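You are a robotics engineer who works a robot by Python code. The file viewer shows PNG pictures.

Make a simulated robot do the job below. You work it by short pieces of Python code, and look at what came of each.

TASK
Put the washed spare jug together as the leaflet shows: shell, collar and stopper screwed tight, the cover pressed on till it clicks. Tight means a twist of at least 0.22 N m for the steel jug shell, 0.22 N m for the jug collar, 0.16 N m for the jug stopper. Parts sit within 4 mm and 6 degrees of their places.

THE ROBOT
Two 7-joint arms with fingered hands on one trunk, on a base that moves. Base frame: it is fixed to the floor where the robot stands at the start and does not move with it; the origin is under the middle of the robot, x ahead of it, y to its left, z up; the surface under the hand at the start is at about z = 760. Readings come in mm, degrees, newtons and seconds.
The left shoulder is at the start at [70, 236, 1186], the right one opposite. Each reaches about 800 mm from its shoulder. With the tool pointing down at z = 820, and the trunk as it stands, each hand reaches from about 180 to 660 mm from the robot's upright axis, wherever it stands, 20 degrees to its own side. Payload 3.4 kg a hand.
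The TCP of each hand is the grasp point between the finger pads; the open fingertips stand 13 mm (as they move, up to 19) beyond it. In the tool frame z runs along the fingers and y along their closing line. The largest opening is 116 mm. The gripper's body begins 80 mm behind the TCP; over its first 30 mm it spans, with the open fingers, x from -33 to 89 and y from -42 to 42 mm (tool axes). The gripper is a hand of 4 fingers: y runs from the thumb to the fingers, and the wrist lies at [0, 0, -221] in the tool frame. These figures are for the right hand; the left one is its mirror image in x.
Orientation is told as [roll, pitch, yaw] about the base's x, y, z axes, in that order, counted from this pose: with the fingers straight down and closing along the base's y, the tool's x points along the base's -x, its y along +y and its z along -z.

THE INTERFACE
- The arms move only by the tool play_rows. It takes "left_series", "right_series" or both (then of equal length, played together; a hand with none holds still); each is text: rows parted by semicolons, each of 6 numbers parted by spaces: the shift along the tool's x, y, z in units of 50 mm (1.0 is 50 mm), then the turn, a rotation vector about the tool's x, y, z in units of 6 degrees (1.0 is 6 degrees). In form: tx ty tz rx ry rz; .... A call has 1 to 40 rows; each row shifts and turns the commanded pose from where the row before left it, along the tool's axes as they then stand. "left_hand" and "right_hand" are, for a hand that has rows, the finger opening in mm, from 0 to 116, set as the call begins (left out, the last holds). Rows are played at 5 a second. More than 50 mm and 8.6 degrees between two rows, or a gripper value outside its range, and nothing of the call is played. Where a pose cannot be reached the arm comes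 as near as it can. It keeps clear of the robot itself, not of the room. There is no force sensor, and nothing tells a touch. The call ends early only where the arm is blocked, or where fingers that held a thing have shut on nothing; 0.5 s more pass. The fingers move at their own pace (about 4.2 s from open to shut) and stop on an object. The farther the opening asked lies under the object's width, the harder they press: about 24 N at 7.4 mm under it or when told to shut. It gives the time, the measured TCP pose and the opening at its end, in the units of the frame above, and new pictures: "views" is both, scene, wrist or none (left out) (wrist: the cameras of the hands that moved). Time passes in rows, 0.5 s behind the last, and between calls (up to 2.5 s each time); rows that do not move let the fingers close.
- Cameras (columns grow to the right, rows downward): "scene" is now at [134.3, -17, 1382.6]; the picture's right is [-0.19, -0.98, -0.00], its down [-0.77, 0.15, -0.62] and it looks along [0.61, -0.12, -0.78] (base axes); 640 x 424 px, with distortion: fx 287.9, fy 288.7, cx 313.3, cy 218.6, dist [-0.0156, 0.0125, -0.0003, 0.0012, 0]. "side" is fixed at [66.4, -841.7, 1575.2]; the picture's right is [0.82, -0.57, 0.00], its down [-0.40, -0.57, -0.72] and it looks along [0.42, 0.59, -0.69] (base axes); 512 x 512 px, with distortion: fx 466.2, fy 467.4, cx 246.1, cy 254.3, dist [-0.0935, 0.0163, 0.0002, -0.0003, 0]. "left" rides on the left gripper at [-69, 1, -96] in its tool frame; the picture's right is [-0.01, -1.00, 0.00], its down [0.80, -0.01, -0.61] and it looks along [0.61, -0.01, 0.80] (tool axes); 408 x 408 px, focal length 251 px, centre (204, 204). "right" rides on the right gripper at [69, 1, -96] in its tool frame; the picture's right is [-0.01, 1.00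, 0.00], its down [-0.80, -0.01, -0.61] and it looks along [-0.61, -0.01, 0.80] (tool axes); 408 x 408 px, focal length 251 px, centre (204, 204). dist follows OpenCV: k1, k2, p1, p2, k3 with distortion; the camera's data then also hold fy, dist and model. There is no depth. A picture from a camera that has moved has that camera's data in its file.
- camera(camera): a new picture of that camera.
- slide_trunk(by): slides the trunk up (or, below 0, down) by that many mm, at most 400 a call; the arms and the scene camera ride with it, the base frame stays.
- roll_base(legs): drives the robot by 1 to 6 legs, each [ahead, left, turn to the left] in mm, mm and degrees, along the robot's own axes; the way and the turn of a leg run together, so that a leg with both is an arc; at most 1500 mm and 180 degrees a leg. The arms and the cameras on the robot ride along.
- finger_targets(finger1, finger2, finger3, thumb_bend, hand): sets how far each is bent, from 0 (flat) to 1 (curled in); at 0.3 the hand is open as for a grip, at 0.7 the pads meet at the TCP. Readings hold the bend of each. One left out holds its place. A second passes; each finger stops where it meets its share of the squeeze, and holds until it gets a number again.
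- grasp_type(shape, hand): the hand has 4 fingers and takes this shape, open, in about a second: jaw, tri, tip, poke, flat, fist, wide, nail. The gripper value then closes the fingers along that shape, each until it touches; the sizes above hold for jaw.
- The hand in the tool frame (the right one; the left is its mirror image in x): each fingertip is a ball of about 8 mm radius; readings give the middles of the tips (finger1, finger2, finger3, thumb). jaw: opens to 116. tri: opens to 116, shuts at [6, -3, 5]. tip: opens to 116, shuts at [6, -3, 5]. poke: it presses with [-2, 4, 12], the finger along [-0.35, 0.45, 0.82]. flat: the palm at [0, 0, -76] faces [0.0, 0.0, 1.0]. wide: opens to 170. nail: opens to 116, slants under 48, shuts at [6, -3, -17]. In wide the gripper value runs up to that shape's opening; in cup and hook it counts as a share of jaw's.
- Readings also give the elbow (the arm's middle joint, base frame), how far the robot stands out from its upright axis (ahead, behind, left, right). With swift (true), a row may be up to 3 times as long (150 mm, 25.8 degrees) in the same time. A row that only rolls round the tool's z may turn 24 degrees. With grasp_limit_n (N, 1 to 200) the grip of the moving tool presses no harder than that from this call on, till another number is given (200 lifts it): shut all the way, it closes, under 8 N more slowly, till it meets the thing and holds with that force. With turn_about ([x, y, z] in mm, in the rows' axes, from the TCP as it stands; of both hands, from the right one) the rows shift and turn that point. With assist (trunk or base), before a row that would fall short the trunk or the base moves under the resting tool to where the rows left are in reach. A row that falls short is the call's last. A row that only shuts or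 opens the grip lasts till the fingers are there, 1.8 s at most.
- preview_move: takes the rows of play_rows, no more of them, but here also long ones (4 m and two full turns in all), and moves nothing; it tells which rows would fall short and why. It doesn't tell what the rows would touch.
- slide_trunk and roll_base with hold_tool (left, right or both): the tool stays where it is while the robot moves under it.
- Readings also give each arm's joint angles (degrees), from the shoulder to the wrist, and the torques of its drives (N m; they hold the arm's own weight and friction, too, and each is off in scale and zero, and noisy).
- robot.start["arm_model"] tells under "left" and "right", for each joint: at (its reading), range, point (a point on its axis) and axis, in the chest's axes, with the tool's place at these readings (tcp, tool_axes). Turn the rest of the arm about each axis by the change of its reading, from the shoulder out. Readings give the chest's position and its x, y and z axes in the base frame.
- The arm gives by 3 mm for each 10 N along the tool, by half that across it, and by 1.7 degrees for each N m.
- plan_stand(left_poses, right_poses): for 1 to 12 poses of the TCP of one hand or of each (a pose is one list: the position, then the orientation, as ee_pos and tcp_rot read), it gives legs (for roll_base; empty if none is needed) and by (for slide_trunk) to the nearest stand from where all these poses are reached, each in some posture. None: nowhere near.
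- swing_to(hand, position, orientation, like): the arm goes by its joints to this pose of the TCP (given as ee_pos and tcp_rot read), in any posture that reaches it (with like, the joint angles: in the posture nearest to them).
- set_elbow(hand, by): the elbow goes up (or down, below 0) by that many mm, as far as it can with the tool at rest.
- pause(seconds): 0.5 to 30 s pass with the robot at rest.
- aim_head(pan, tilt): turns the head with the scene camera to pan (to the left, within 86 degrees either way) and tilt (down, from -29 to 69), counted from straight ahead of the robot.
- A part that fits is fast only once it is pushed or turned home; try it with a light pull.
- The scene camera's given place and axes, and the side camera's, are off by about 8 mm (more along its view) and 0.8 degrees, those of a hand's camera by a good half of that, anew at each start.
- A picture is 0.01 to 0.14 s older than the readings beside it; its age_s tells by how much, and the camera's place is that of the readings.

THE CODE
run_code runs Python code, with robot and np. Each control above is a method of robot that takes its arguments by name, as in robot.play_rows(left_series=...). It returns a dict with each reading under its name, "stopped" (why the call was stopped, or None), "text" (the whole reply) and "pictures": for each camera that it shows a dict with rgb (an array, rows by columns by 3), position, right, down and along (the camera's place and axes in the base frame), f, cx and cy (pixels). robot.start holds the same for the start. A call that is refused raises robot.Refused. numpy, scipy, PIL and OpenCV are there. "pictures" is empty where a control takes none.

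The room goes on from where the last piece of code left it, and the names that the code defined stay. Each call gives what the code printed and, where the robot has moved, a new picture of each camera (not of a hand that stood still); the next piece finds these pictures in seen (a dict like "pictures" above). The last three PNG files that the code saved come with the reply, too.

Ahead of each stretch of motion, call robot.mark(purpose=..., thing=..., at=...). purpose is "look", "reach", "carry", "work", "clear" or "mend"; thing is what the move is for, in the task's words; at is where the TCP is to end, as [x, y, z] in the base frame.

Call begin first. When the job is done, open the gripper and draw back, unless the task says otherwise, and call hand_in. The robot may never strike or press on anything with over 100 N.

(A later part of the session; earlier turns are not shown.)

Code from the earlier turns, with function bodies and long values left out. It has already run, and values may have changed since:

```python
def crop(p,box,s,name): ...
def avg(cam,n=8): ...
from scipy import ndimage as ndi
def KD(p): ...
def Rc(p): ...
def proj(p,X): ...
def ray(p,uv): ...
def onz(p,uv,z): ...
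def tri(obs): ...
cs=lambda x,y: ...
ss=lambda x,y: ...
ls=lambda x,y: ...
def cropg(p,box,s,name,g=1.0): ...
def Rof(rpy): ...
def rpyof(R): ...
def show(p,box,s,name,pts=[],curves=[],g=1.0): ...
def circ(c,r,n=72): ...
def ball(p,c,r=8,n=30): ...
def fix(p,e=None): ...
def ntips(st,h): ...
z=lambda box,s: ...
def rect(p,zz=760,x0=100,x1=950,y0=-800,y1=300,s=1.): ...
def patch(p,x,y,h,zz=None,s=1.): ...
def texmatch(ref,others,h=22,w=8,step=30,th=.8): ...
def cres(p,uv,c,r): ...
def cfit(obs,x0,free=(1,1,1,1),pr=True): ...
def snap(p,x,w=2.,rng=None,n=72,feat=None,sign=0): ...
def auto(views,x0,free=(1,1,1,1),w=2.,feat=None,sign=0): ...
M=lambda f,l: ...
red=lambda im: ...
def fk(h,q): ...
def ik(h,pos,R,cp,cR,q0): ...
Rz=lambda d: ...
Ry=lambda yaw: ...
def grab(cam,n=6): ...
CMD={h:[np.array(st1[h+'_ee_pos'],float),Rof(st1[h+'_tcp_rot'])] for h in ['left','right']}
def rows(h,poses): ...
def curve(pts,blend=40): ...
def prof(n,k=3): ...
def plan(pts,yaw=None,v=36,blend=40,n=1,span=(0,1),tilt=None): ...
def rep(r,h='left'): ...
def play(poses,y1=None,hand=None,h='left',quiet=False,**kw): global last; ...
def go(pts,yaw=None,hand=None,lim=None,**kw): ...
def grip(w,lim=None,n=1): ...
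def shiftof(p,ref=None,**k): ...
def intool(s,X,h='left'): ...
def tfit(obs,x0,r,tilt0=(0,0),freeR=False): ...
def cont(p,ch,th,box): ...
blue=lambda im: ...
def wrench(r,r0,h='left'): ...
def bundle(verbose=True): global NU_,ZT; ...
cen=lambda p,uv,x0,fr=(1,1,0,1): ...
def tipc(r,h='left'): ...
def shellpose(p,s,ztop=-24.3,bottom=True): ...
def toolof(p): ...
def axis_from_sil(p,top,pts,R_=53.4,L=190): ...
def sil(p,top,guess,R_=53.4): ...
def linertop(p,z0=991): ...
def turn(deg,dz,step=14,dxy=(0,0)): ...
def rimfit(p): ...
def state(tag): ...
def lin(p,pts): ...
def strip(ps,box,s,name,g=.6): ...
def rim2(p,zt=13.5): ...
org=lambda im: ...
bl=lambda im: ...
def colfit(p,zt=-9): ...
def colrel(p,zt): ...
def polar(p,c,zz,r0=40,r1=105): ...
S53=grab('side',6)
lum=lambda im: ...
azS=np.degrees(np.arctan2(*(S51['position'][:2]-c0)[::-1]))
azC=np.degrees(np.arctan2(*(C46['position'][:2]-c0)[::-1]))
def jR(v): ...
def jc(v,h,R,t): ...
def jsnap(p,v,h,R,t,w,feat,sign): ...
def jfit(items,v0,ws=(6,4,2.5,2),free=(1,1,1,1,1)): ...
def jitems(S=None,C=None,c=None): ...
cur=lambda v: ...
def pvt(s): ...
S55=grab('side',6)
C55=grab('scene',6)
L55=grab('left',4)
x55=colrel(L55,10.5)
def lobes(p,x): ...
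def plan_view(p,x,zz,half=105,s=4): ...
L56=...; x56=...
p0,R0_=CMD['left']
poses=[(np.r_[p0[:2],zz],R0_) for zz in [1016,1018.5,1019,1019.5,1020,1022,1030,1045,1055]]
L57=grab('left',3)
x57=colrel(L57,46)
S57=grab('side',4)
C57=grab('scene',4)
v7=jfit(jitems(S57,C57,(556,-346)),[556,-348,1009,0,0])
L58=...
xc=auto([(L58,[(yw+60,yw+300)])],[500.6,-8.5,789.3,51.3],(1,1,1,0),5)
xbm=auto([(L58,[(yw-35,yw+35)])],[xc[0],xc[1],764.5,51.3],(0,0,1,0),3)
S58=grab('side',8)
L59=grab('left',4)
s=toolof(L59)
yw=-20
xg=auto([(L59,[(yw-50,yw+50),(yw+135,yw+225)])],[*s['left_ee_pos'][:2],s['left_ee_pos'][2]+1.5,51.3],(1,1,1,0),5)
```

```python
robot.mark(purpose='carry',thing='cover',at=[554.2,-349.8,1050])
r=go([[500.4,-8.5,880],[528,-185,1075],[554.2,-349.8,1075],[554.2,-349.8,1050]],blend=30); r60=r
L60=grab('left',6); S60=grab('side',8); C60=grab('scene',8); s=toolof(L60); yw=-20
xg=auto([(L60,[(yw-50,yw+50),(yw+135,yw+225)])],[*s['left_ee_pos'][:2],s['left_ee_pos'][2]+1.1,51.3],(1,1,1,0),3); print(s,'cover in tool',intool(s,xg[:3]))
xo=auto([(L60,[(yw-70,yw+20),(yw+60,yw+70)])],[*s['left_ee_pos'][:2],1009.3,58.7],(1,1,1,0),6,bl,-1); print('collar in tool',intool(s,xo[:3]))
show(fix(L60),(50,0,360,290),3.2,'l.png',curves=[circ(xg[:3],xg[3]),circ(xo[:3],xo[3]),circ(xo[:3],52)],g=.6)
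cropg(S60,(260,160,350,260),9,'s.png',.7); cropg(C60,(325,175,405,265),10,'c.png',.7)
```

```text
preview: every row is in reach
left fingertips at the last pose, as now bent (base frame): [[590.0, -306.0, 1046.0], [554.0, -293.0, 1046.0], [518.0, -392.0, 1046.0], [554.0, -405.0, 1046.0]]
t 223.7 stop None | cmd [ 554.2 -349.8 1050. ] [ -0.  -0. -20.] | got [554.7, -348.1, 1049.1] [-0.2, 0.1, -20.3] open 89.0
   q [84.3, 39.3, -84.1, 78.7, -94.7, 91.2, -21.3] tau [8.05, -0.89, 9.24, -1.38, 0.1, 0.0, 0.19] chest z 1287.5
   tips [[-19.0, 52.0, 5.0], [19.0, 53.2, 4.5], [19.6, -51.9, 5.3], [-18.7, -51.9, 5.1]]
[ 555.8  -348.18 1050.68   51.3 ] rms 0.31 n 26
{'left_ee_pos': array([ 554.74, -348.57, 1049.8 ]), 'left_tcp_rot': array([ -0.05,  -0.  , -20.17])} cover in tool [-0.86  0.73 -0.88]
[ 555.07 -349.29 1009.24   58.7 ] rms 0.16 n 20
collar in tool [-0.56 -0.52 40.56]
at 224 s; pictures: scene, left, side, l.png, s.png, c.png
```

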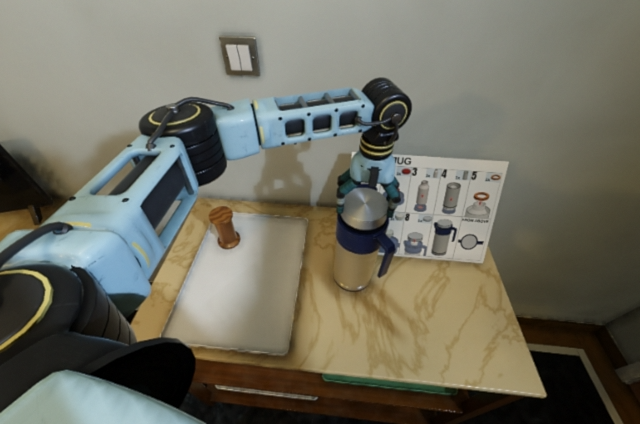

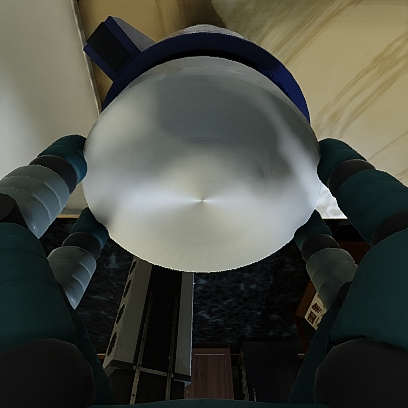

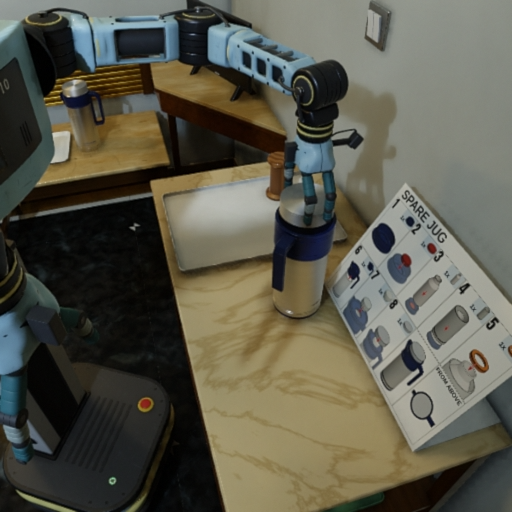

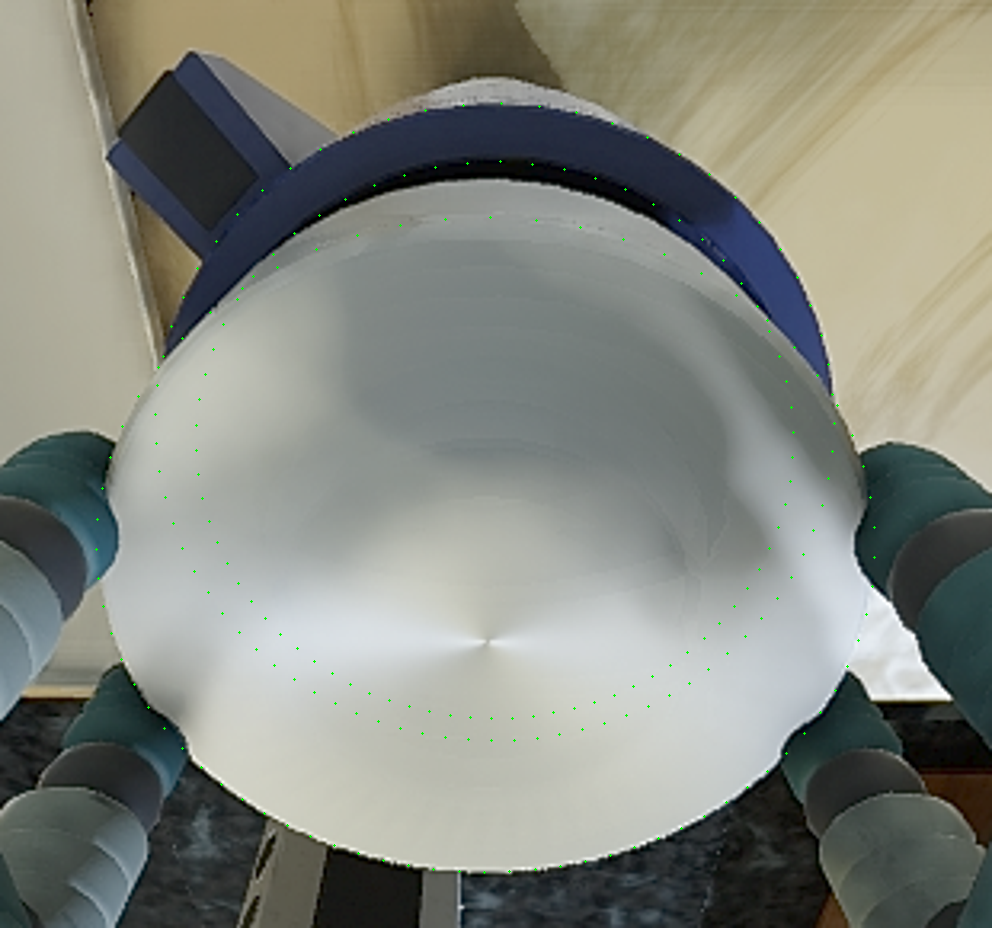

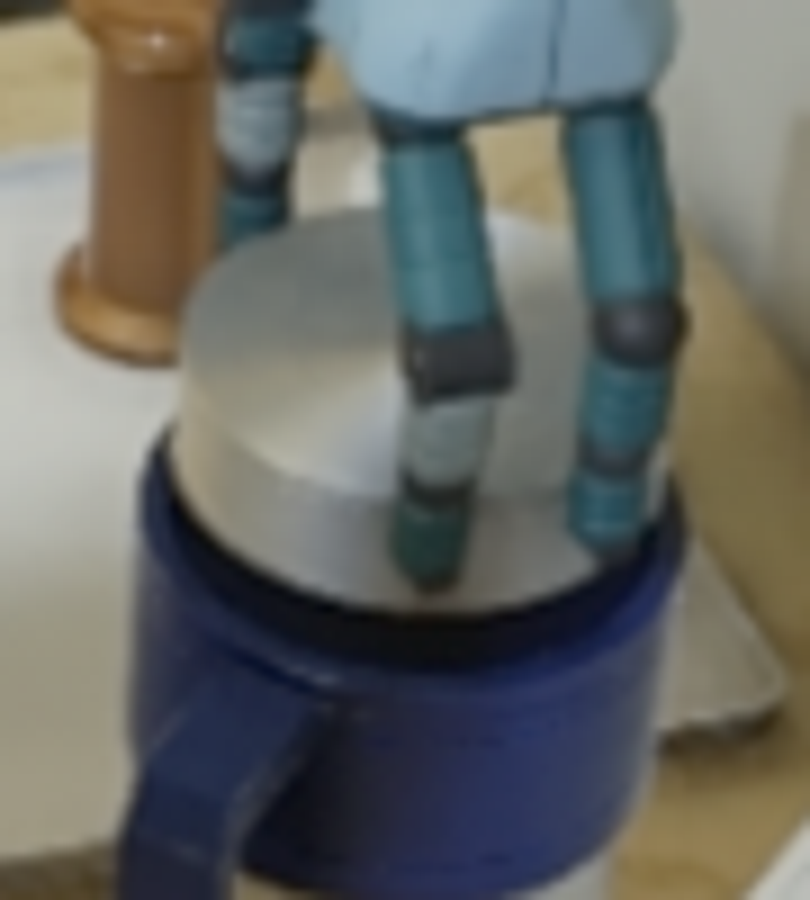

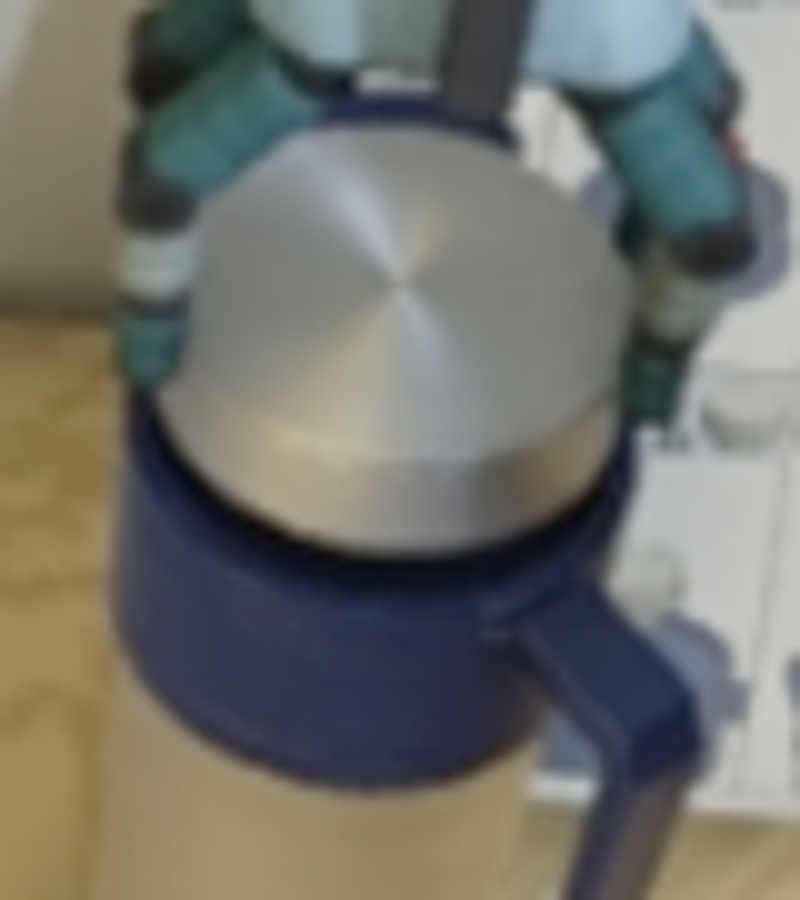

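```python
vw=[(S60,[(azS-75,azS-12),(azS+8,azS+30)]),(C60,[(azC-60,azC+70)]),(L60,[(yw-35,yw+35)])]
xbot=auto(vw,[555.5,-348.5,1024,51.3],(1,1,1,1),3,lum,-1)
xbot=auto(vw,[555.5,-348.5,1024,51.3],(1,1,1,0),3,lum,-1)
for p,rg in vw: auto([(p,rg)],xbot,(1,1,0,0),2,lum,-1)
print('collar')
for p,az in [(S60,azS),(C60,azC)]: auto([(p,[(az-70,az+70)])],[555,-349,946.3,58.7],(1,1,0,0),2.5,bl,-1)
xi=auto([(L60,[(yw-25,yw+25)])],[*xo[:3],52],(0,0,0,1),3,bl,1)
xi=auto([(L57,[(-97-50,-97+50),(83-30,83+30)])],[*x57[:3],52],(1,1,0,1),3,lum,1)
u=snap(L60,xg,2,[(yw-50,yw+50),(yw+135,yw+225),(yw+85,yw+100),(yw-100,yw-85)],n=180); tfit([(L60,u)],xg[:3],51.3)
print(tri([(fix(L60),z((50,0),3.2)(487.5,642)),(fix(C60),z((325,175),10)(401,286))]))
```

```text
[ 555.3  -348.12 1023.87   51.78] rms 0.22 n 58
[ 555.69 -348.27 1022.94   51.3 ] rms 0.15 n 58
[ 555.63 -347.86 1022.94   51.3 ] rms 0.13 n 17
[ 555.03 -349.18 1022.94   51.3 ] rms 0.14 n 26
[ 555.74 -348.2  1022.94   51.3 ] rms 0.17 n 15
collar
[ 554.74 -349.84  946.3    58.7 ] rms 0.17 n 21
[ 555.03 -350.48  946.3    58.7 ] rms 0.15 n 25
[ 555.07 -349.29 1009.24   52.61] rms 0.9 n 11
[ 553.3  -349.56 1008.77   52.78] rms 0.33 n 31
tfit [ 555.74 -348.29 1050.51    0.07    0.18] rms 0.36
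(array([ 555. , -348.6, 1051. ]), [array([1.3, 0.1]), array([-0.3, -0. ])])
at 224 s; pictures: none, as the robot has not moved
```

```python
def covrel(p,zt=None):
    s=toolof(p); yw=round(s['left_tcp_rot'][2]/5)*5; P=s['left_ee_pos']
    xg=np.r_[P[:2],P[2]+1.1 if zt is None else P[2]-zt,51.3]; xo=np.r_[P[:2],1009.3,58.7]
    for w in (6,3,1.5):
        u=snap(p,xg,w,[(yw-50,yw+50),(yw+135,yw+225),(yw+88,yw+98),(yw-98,yw-88)],n=180); xg=cfit([(p,u)],xg,(1,1,1,0),False)
        xo=cfit([(p,snap(p,xo,w,[(yw-58,yw+22),(yw+56,yw+62)],n=180,feat=bl,sign=-1))],xo,(1,1,1,0),False)
    print('tool',P,'cover in tool',intool(s,xg[:3]),'collar in tool',intool(s,xo[:3]),'cover top over collar top',xg[:3]-xo[:3]); tfit([(p,u)],xg[:3],51.3); return xg,xo
covrel(L60)
robot.mark(purpose='carry',thing='cover',at=[553.6,-351.1,1026])
R0_=CMD['left'][1]
r=play([(np.array([553.6,-351.1,zz]),R0_) for zz in [1046,1041,1037,1033,1029,1026]],quiet=True); r61=r; print('F',wrench(r,r60))
L61=grab('left',6); S61=grab('side',8); C61=grab('scene',8); xg,xo=covrel(L61)
show(fix(L61),(50,0,360,290),3.2,'l.png',curves=[circ(xg[:3],xg[3]),circ(xo[:3],xo[3])],g=.6)
cropg(S61,(260,170,350,270),9,'s.png',.7); cropg(C61,(325,180,405,270),10,'c.png',.7)
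```

```text
tool [ 554.74 -348.57 1049.8 ] cover in tool [-0.86  0.6  -0.88] collar in tool [-0.57 -0.55 40.69] cover top over collar top [ 0.69  1.02 41.56]
tfit [ 555.78 -348.28 1050.54    0.05    0.21] rms 0.34
t 225.5 stop None | cmd [ 553.6 -351.1 1026. ] [ -0.  -0. -20.] | got [554.4, -350.4, 1027.7] [0.0, 0.2, -20.2] open 89.0
   q [82.2, 38.6, -84.9, 77.6, -95.9, 88.8, -21.6] tau [7.47, -0.92, 8.14, -1.11, 0.09, -0.29, 0.19] chest z 1287.6
   tips [[-19.0, 52.0, 5.0], [19.0, 53.2, 4.5], [19.6, -51.9, 5.3], [-18.7, -51.9, 5.1]]
F [-0.16  1.16  2.46]
tool [ 552.33 -349.15 1027.95] cover in tool [-0.81  0.69 -1.29] collar in tool [-0.8   0.79 18.77] cover top over collar top [ 0.01 -0.14 20.06]
tfit [ 553.37 -348.85 1028.74    0.46    0.61] rms 0.31
at 226 s; pictures: scene, left, side, l.png, s.png, c.png
```

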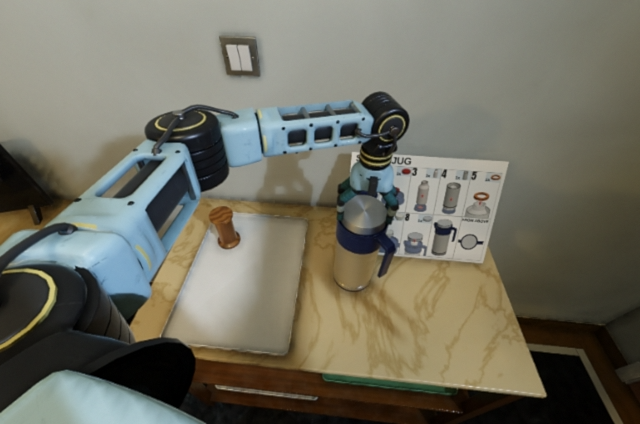

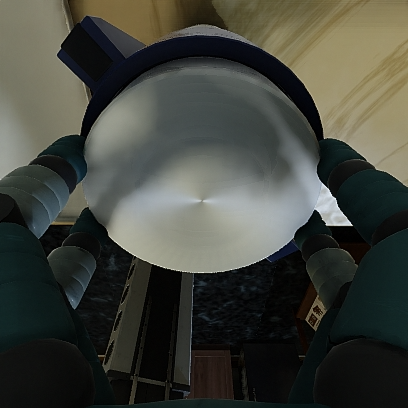

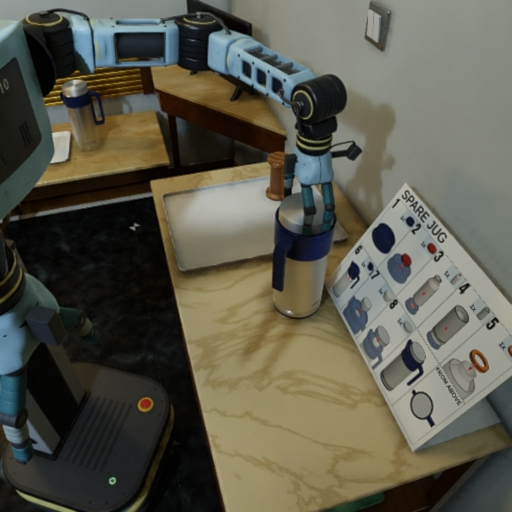

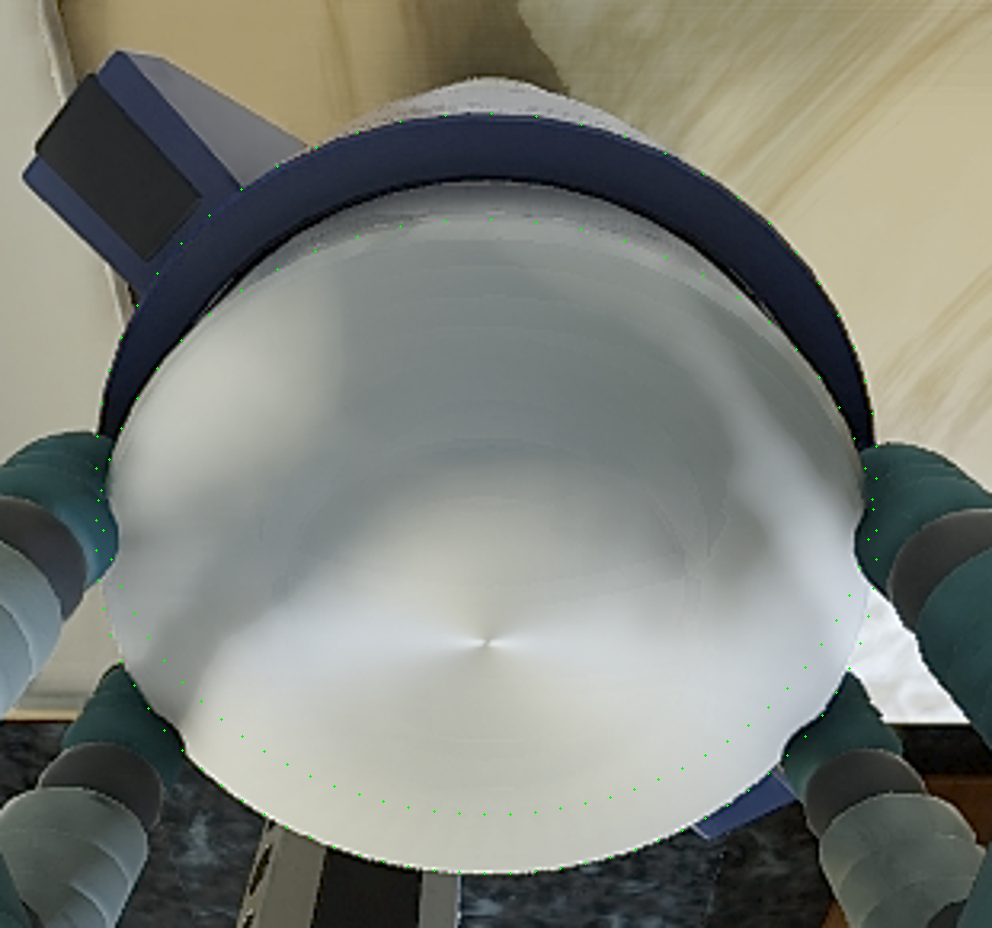

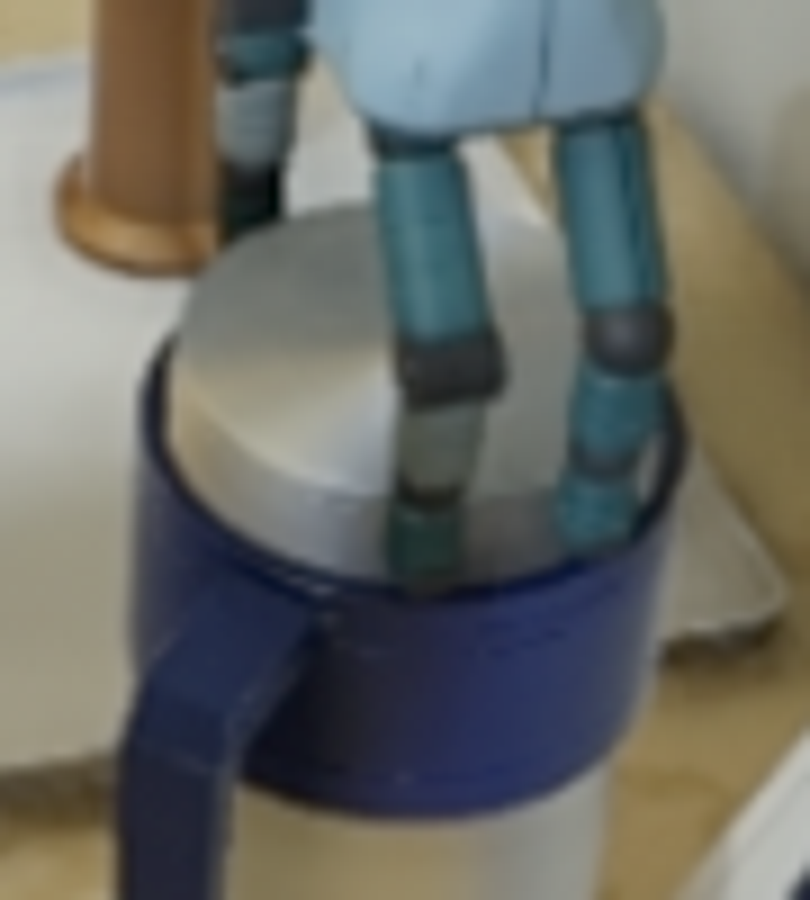

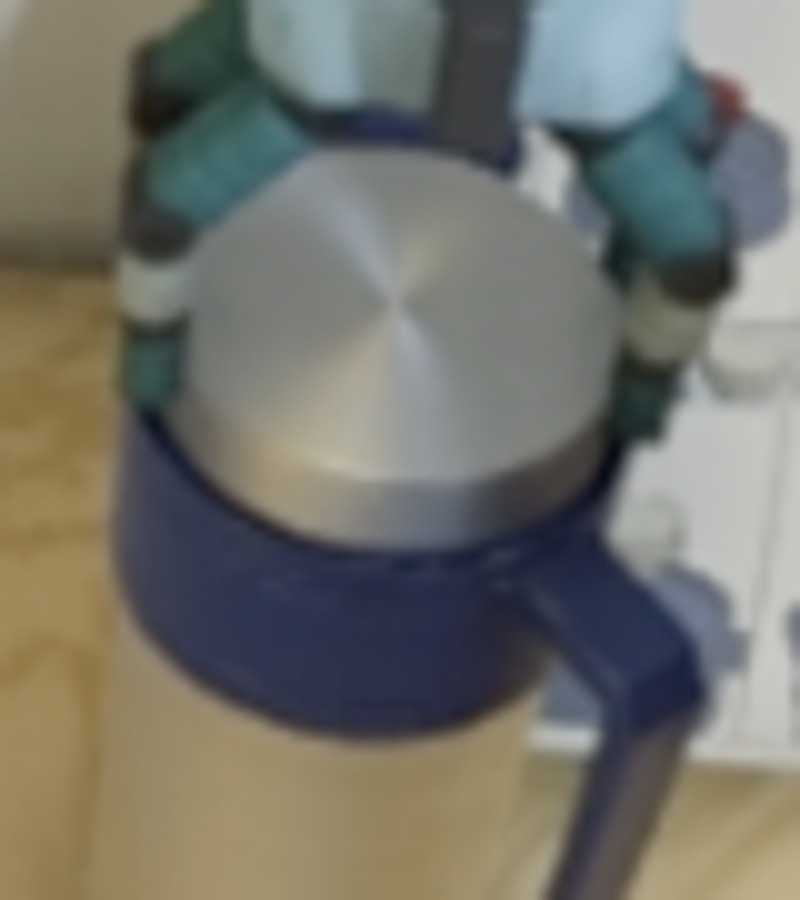

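```python
robot.mark(purpose='work',thing='cover',at=[553.6,-351.1,1015])
r=play([(np.array([553.6,-351.1,zz]),R0_) for zz in [1023,1020,1017,1015]],quiet=True); r62=r; print('F',wrench(r,r60))
L62=grab('left',6); S62=grab('side',8); C62=grab('scene',8); xg,xo=covrel(L62,-2)
show(fix(L62),(50,0,360,290),3.2,'l.png',curves=[circ(xg[:3],xg[3]),circ(xo[:3],xo[3])],g=.6)
strip([S61,S62],(265,180,345,270),8,'s.png',.7); strip([C61,C62],(330,185,400,265),9,'c.png',.7)
```

```text
t 226.6 stop None | cmd [ 553.6 -351.1 1015. ] [ -0.  -0. -20.] | got [552.9, -349.9, 1027.4] [-0.2, 0.0, -20.1] open 89.0
   q [82.0, 38.2, -84.9, 76.8, -96.1, 88.5, -22.0] tau [0.55, -1.99, -0.57, -0.84, 0.34, -0.84, 0.16] chest z 1288.5
   tips [[-19.0, 52.0, 5.0], [19.0, 53.2, 4.5], [19.6, -51.9, 5.3], [-18.7, -51.9, 5.1]]
F [ 0.59  3.48 21.51]
tool [ 553.43 -349.96 1027.64] cover in tool [-0.83  0.75 -2.02] collar in tool [-0.81  0.9  18.06] cover top over collar top [-0.04 -0.1  20.07]
tfit [ 554.48 -349.59 1029.23    0.4     0.5 ] rms 0.33
at 227 s; pictures: scene, side, l.png, s.png, c.png
```

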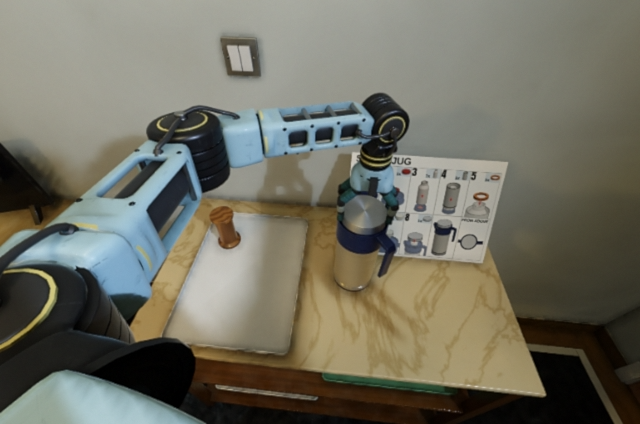

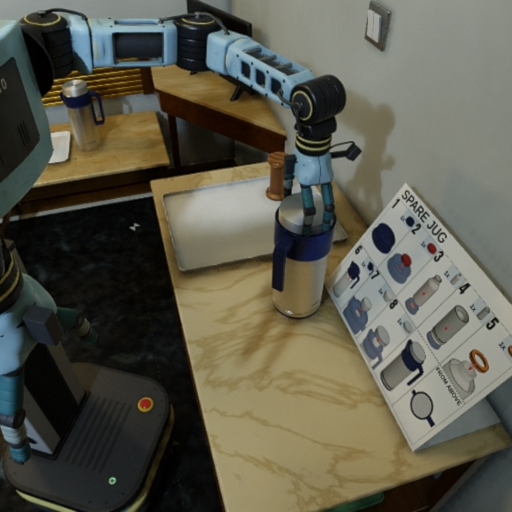

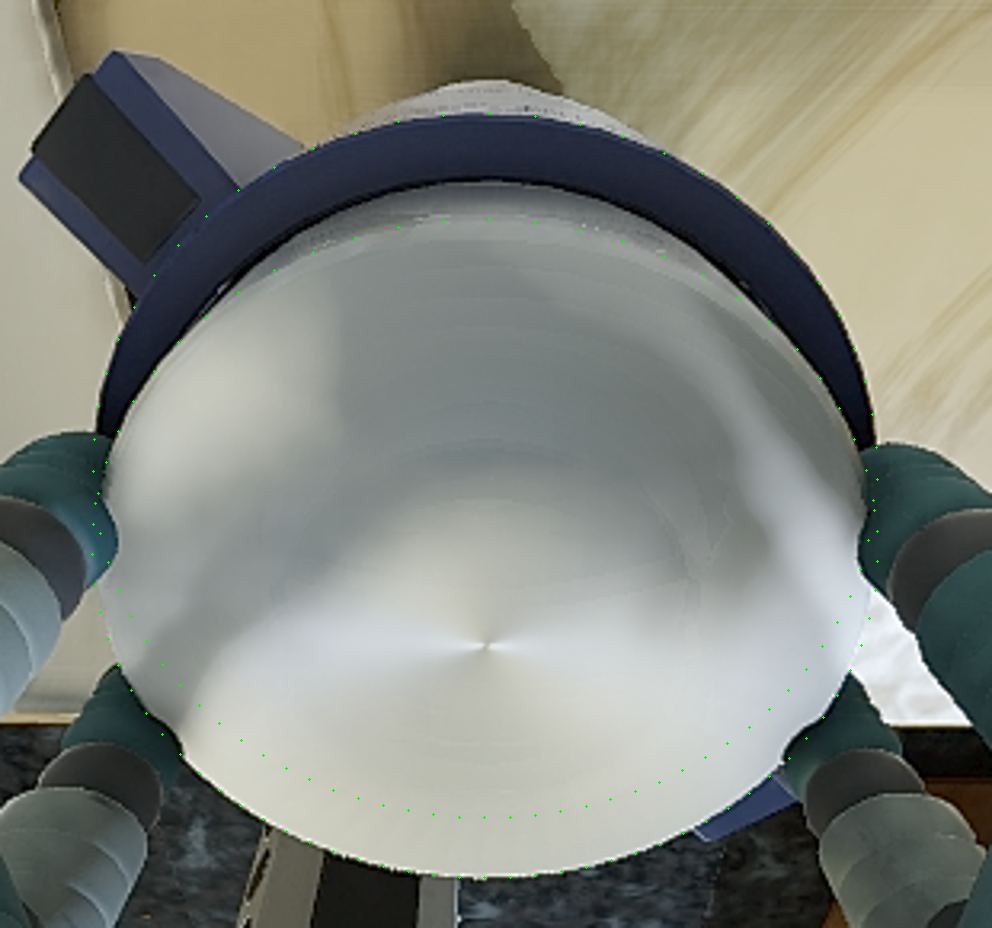

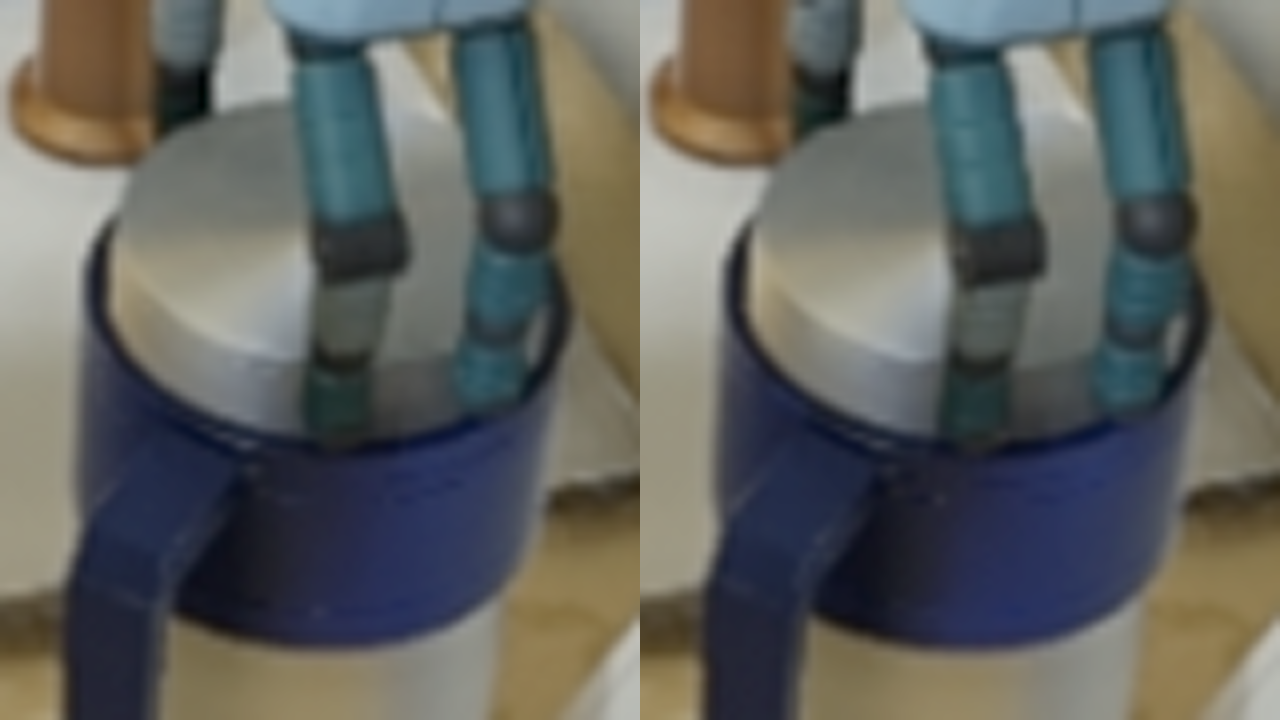

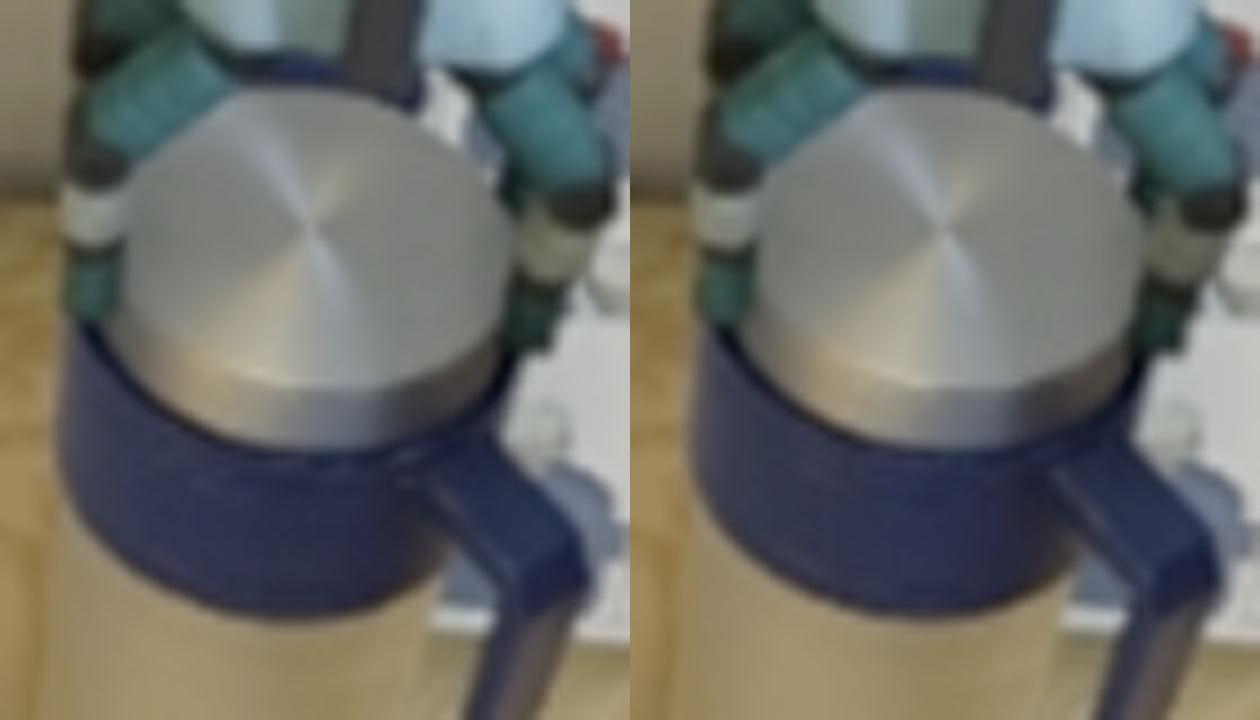

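```python
out=[]
for p,x,az in [(L55,x55,103.4),(L56,x56,84),(L57,x57,83)]:
    q=fix(p); t=np.radians(az+np.arange(-20,21,2)); im=p['rgb'].astype(np.float32)
    rr=np.arange(36,62,.5); prof_=[]
    for r_ in rr:
        U=proj(q,np.c_[x[0]+r_*np.cos(t),x[1]+r_*np.sin(t),0*t+x[2]]); prof_.append(ndi.map_coordinates(im[...,2],U.T[::-1],order=1).mean())
    cam=q['position']; d=-(cam[:2]-x[:2])@[np.cos(np.radians(az)),np.sin(np.radians(az))]; h=cam[2]-x[2]
    print('cam',round(d,1),round(h,1)); print(' '.join('%.1f(%.1f):%d'%(r_,(52.7-r_)*h/(d+r_),v) for r_,v in zip(rr,prof_)))
cropg(L57,(110,120,300,240),5,'l.png',.45); cropg(L55,(110,170,300,290),5,'s.png',.45)
```

```text
cam 64.2 101.0
36.0(16.8):126 36.5(16.3):106 37.0(15.7):65 37.5(15.1):31 38.0(14.5):19 38.5(14.0):17 39.0(13.4):20 39.5(12.9):21 40.0(12.3):21 40.5(11.8):20 41.0(11.2):18 41.5(10.7):17 42.0(10.2):15 42.5(9.7):14 43.0(9.1):14 43.5(8.6):13 44.0(8.1):13 44.5(7.6):10 45.0(7.1):6 45.5(6.6):3 46.0(6.1):3 46.5(5.7):3 47.0(5.2):3 47.5(4.7):4 48.0(4.2):4 48.5(3.8):4 49.0(3.3):4 49.5(2.8):4 50.0(2.4):5 50.5(1.9):5 51.0(1.5):5 51.5(1.0):6 52.0(0.6):11 52.5(0.2):18 53.0(-0.3):27 53.5(-0.7):45 54.0(-1.1):60 54.5(-1.5):61 55.0(-1.9):59 55.5(-2.4):59 56.0(-2.8):58 56.5(-3.2):58 57.0(-3.6):56 57.5(-4.0):52 58.0(-4.4):49 58.5(-4.8):61 59.0(-5.2):96 59.5(-5.6):117 60.0(-5.9):110 60.5(-6.3):103 61.0(-6.7):100 61.5(-7.1):97
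cam 65.2 98.6
36.0(16.3):110 36.5(15.7):117 37.0(15.1):106 37.5(14.6):70 38.0(14.0):33 38.5(13.5):12 39.0(13.0):12 39.5(12.4):15 40.0(11.9):16 40.5(11.4):16 41.0(10.9):15 41.5(10.3):14 42.0(9.8):13 42.5(9.3):12 43.0(8.8):12 43.5(8.3):11 44.0(7.8):10 44.5(7.4):9 45.0(6.9):6 45.5(6.4):3 46.0(5.9):3 46.5(5.5):3 47.0(5.0):3 47.5(4.5):4 48.0(4.1):4 48.5(3.6):4 49.0(3.2):4 49.5(2.7):4 50.0(2.3):4 50.5(1.9):5 51.0(1.4):5 51.5(1.0):6 52.0(0.6):10 52.5(0.2):18 53.0(-0.3):26 53.5(-0.7):36 54.0(-1.1):48 54.5(-1.5):55 55.0(-1.9):55 55.5(-2.3):55 56.0(-2.7):55 56.5(-3.1):54 57.0(-3.5):52 57.5(-3.9):46 58.0(-4.2):39 58.5(-4.6):57 59.0(-5.0):108 59.5(-5.4):161 60.0(-5.7):176 60.5(-6.1):164 61.0(-6.5):158 61.5(-6.8):157
cam 64.5 135.9
36.0(22.6):28 36.5(21.8):30 37.0(21.0):31 37.5(20.2):31 38.0(19.5):31 38.5(18.7):31 39.0(18.0):31 39.5(17.2):31 40.0(16.5):31 40.5(15.8):30 41.0(15.1):29 41.5(14.4):28 42.0(13.7):27 42.5(13.0):26 43.0(12.3):24 43.5(11.6):22 44.0(10.9):20 44.5(10.2):19 45.0(9.6):18 45.5(8.9):17 46.0(8.2):16 46.5(7.6):14 47.0(6.9):10 47.5(6.3):6 48.0(5.7):4 48.5(5.1):4 49.0(4.4):4 49.5(3.8):4 50.0(3.2):4 50.5(2.6):4 51.0(2.0):5 51.5(1.4):5 52.0(0.8):8 52.5(0.2):16 53.0(-0.3):26 53.5(-0.9):37 54.0(-1.5):47 54.5(-2.1):52 55.0(-2.6):52 55.5(-3.2):52 56.0(-3.7):52 56.5(-4.3):51 57.0(-4.8):49 57.5(-5.3):42 58.0(-5.9):35 58.5(-6.4):51 59.0(-6.9):94 59.5(-7.5):131 60.0(-8.0):140 60.5(-8.5):132 61.0(-9.0):127 61.5(-9.5):126
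at 227 s; pictures: l.png, s.png
```

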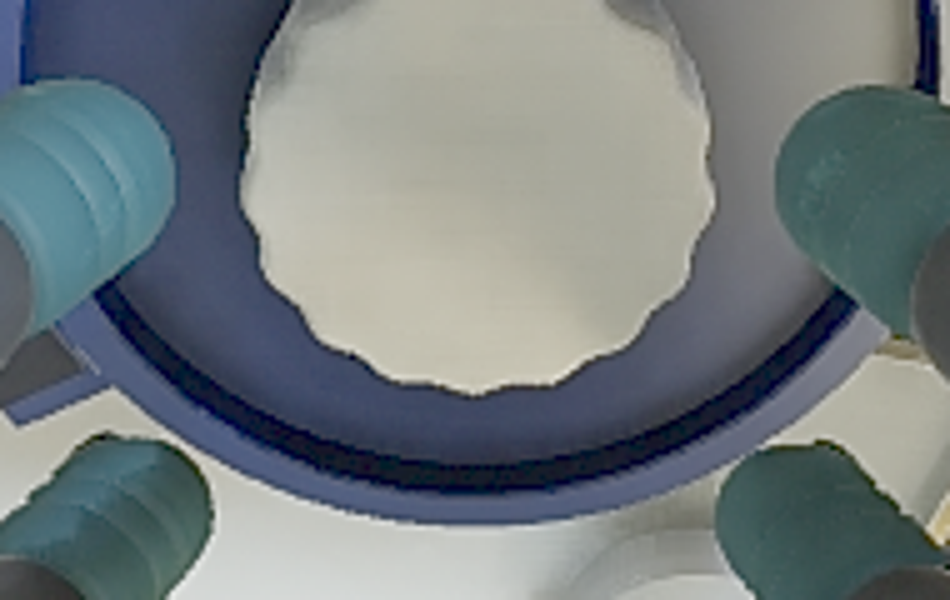

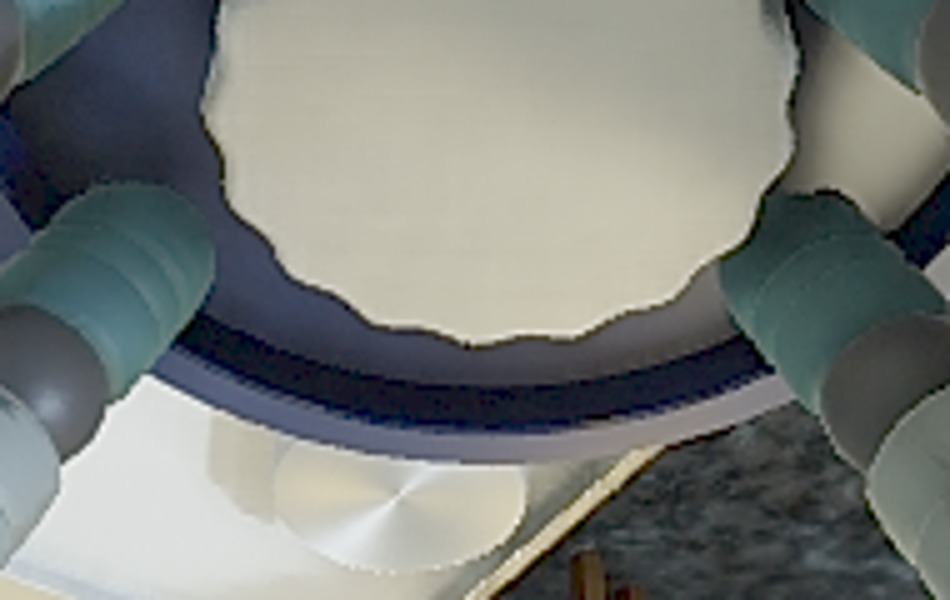

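```python
robot.mark(purpose='work',thing='cover',at=[553.6,-351.1,1036])
r=play([(np.array([553.6,-351.1,zz]),R0_) for zz in [1012,1010,1010,1018,1027,1032,1036]],quiet=True); r63=r; print('F',wrench(r,r60))
L63=grab('left',6); S63=grab('side',8); C63=grab('scene',8); xg,xo=covrel(L63,-1.5)
va=jfit(jitems(S61,C61,(556,-346)),[555,-350,1009,0,0],ws=(2,1.5,1.5)); vb=jfit(jitems(S63,C63,(556,-346)),[555,-350,1011,0,0],ws=(3,2,1.5))
strip([S62,S63],(255,175,350,330),6,'s.png',.7)
```

```text
t 228.4 stop None | cmd [ 553.6 -351.1 1036. ] [ -0.  -0. -20.] | got [554.9, -350.4, 1035.2] [-0.1, 0.1, -20.1] open 88.5
   q [82.8, 38.8, -84.5, 78.1, -95.7, 89.6, -21.4] tau [10.85, -0.95, 12.57, -0.9, 0.13, -0.04, 0.18] chest z 1288.5
   tips [[-19.0, 52.0, 5.0], [19.0, 53.2, 4.5], [19.1, -51.3, 4.8], [-18.7, -51.9, 5.1]]
F [ 0.27  0.23 -7.16]
tool [ 553.09 -350.72 1034.35] cover in tool [-0.77  0.89 -0.83] collar in tool [-0.89  0.95 18.93] cover top over collar top [-0.11 -0.01 19.76]
tfit [ 554.14 -350.2  1034.91    0.26    0.32] rms 0.38
jug top [ 554.24 -350.09 1010.01   -0.18   -0.15] foot [ 554.89 -350.89  760.01] [(30, np.float64(-0.1), np.float64(0.17)), (21, np.float64(-0.1), np.float64(0.13)), (16, np.float64(0.0), np.float64(0.51)), (30, np.float64(0.09), np.float64(0.32)), (28, np.float64(0.11), np.float64(0.23)), (18, np.float64(-0.1), np.float64(0.58))]
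jug top [ 555.52 -350.74 1015.96   -0.42   -0.14] foot [ 556.15 -352.57  765.97] [(30, np.float64(-0.0), np.float64(0.09)), (21, np.float64(-0.07), np.float64(0.24)), (12, np.float64(0.28), np.float64(0.31)), (30, np.float64(0.01), np.float64(0.15)), (28, np.float64(0.09), np.float64(0.25)), (16, np.float64(-0.27), np.float64(0.62))]
at 228 s; pictures: scene, left, side, s.png
```

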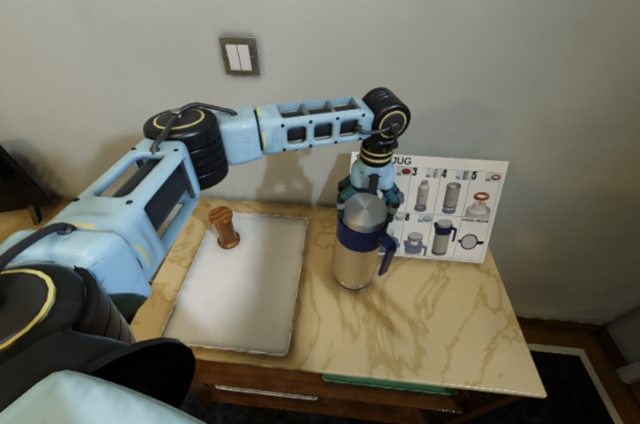

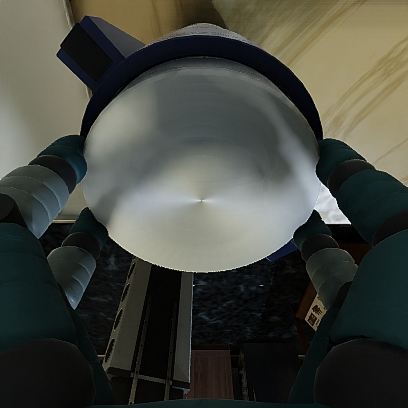

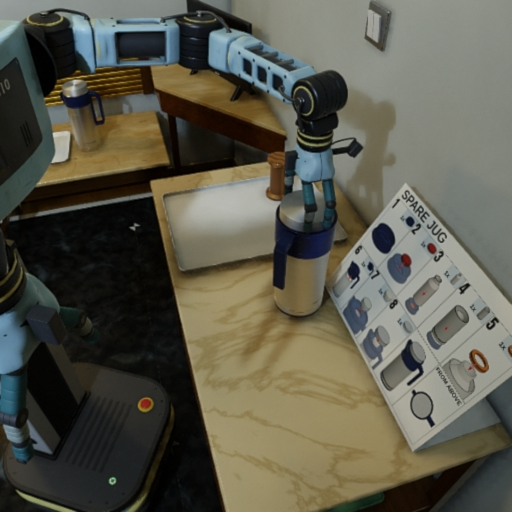

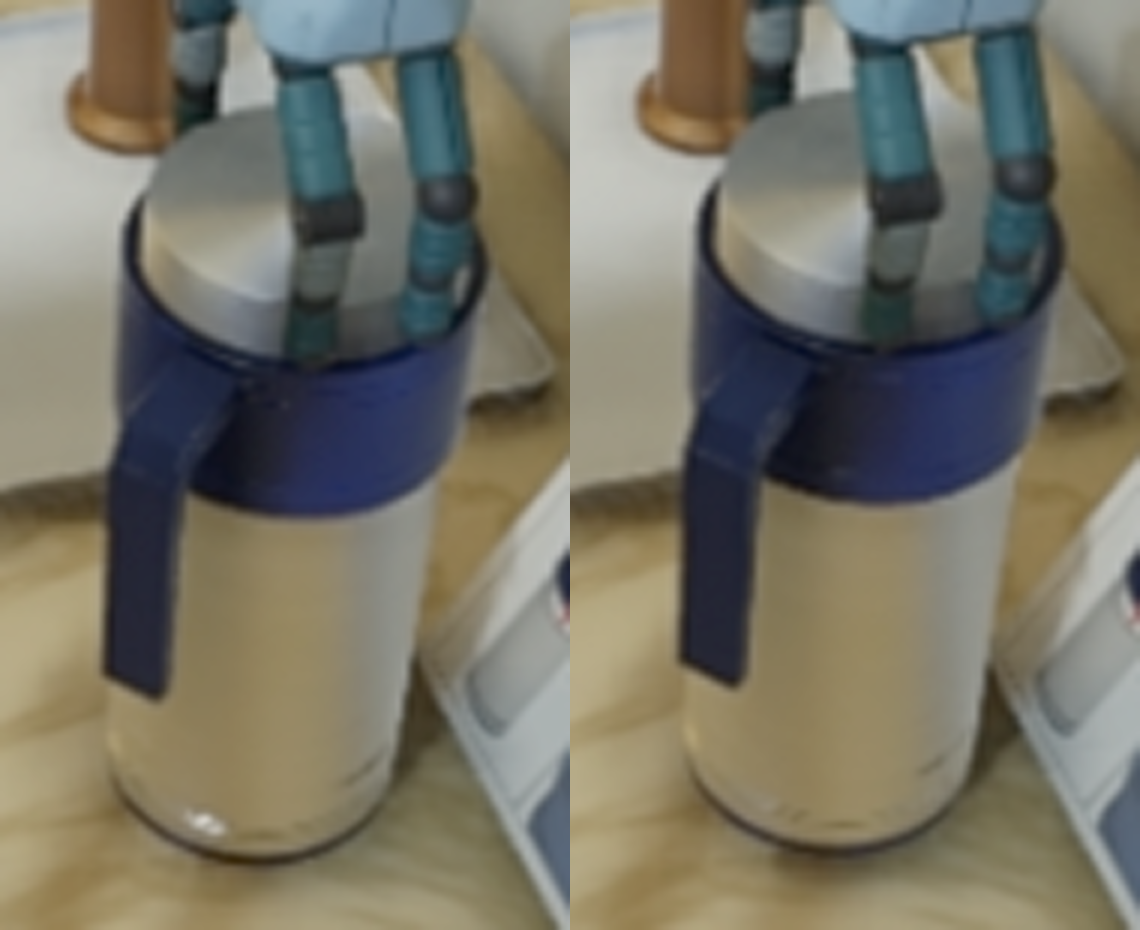

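```python
robot.mark(purpose='carry',thing='jug',at=[553.6,-351.1,1027.5])
r=play([(np.array([553.6,-351.1,zz]),R0_) for zz in [1032,1029,1027.5]],quiet=True); print('F',wrench(r,r60))
robot.mark(purpose='clear',thing='cover',at=[490,-190,1110])
r=grip(120,n=1)
if r['left_opening']>106:
    r=go([[553.6,-351.1,1095],[490,-190,1110]],blend=30)
S64=grab('side',8); C64=grab('scene',8); L64=grab('left',4)
vb=jfit(jitems(S64,C64,(556,-346)),[555,-350,1009.5,0,0],ws=(3,2,1.5))
cropg(S64,(255,175,350,330),6,'s.png',.7); cropg(C64,(315,180,415,305),7,'c.png',.7)
```

```text
t 229.2 stop None | cmd [ 553.6 -351.1 1027.5] [ -0.  -0. -20.] | got [554.4, -350.6, 1028.5] [-0.1, 0.1, -20.1] open 88.5
   q [82.2, 38.6, -84.7, 77.8, -96.0, 88.9, -21.5] tau [9.29, -0.97, 10.78, -0.74, 0.12, 0.05, 0.17] chest z 1288.7
   tips [[-19.0, 52.0, 5.0], [19.0, 53.2, 4.5], [19.1, -51.3, 4.8], [-18.7, -51.9, 5.1]]
F [ 0.33 -0.16 -3.45]
t 230.6 stop None | cmd [ 553.6 -351.1 1027.5] [ -0.  -0. -20.] | got [555.0, -351.4, 1029.6] [-0.1, 0.1, -20.1] open 121.2
   q [82.2, 38.6, -84.7, 77.7, -96.0, 88.9, -21.6] tau [8.09, -0.22, 8.83, -0.98, 0.09, -0.03, 0.2] chest z 1288.3
   tips [[-19.6, 67.2, 2.8], [19.1, 68.1, 3.3], [19.1, -68.5, 3.4], [-19.1, -68.4, 3.0]]
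preview: every row is in reach
left fingertips at the last pose, as now bent (base frame): [[531.0, -132.0, 1108.0], [495.0, -119.0, 1108.0], [449.0, -247.0, 1107.0], [484.0, -260.0, 1108.0]]
t 232.9 stop None | cmd [ 490. -190. 1110.] [ -0.  -0. -20.] | got [490.5, -190.0, 1111.9] [-0.2, -0.1, -20.2] open 121.1
   q [87.9, 72.4, -78.9, 123.6, -85.6, 97.6, -9.0] tau [4.22, -0.48, 8.47, -1.94, 0.13, 0.12, 0.14] chest z 1288.9
   tips [[-19.6, 67.2, 2.8], [19.1, 68.1, 3.3], [19.1, -68.5, 3.4], [-19.1, -68.4, 3.0]]
jug top [ 555.34 -351.55 1010.23   -0.15   -0.1 ] foot [ 555.77 -352.22  760.23] [(30, np.float64(-0.05), np.float64(0.13)), (21, np.float64(0.02), np.float64(0.14)), (12, np.float64(-0.01), np.float64(0.26)), (30, np.float64(0.1), np.float64(0.19)), (27, np.float64(0.01), np.float64(0.2)), (12, np.float64(0.22), np.float64(0.57))]
at 233 s; pictures: scene, left, side, s.png, c.png
```

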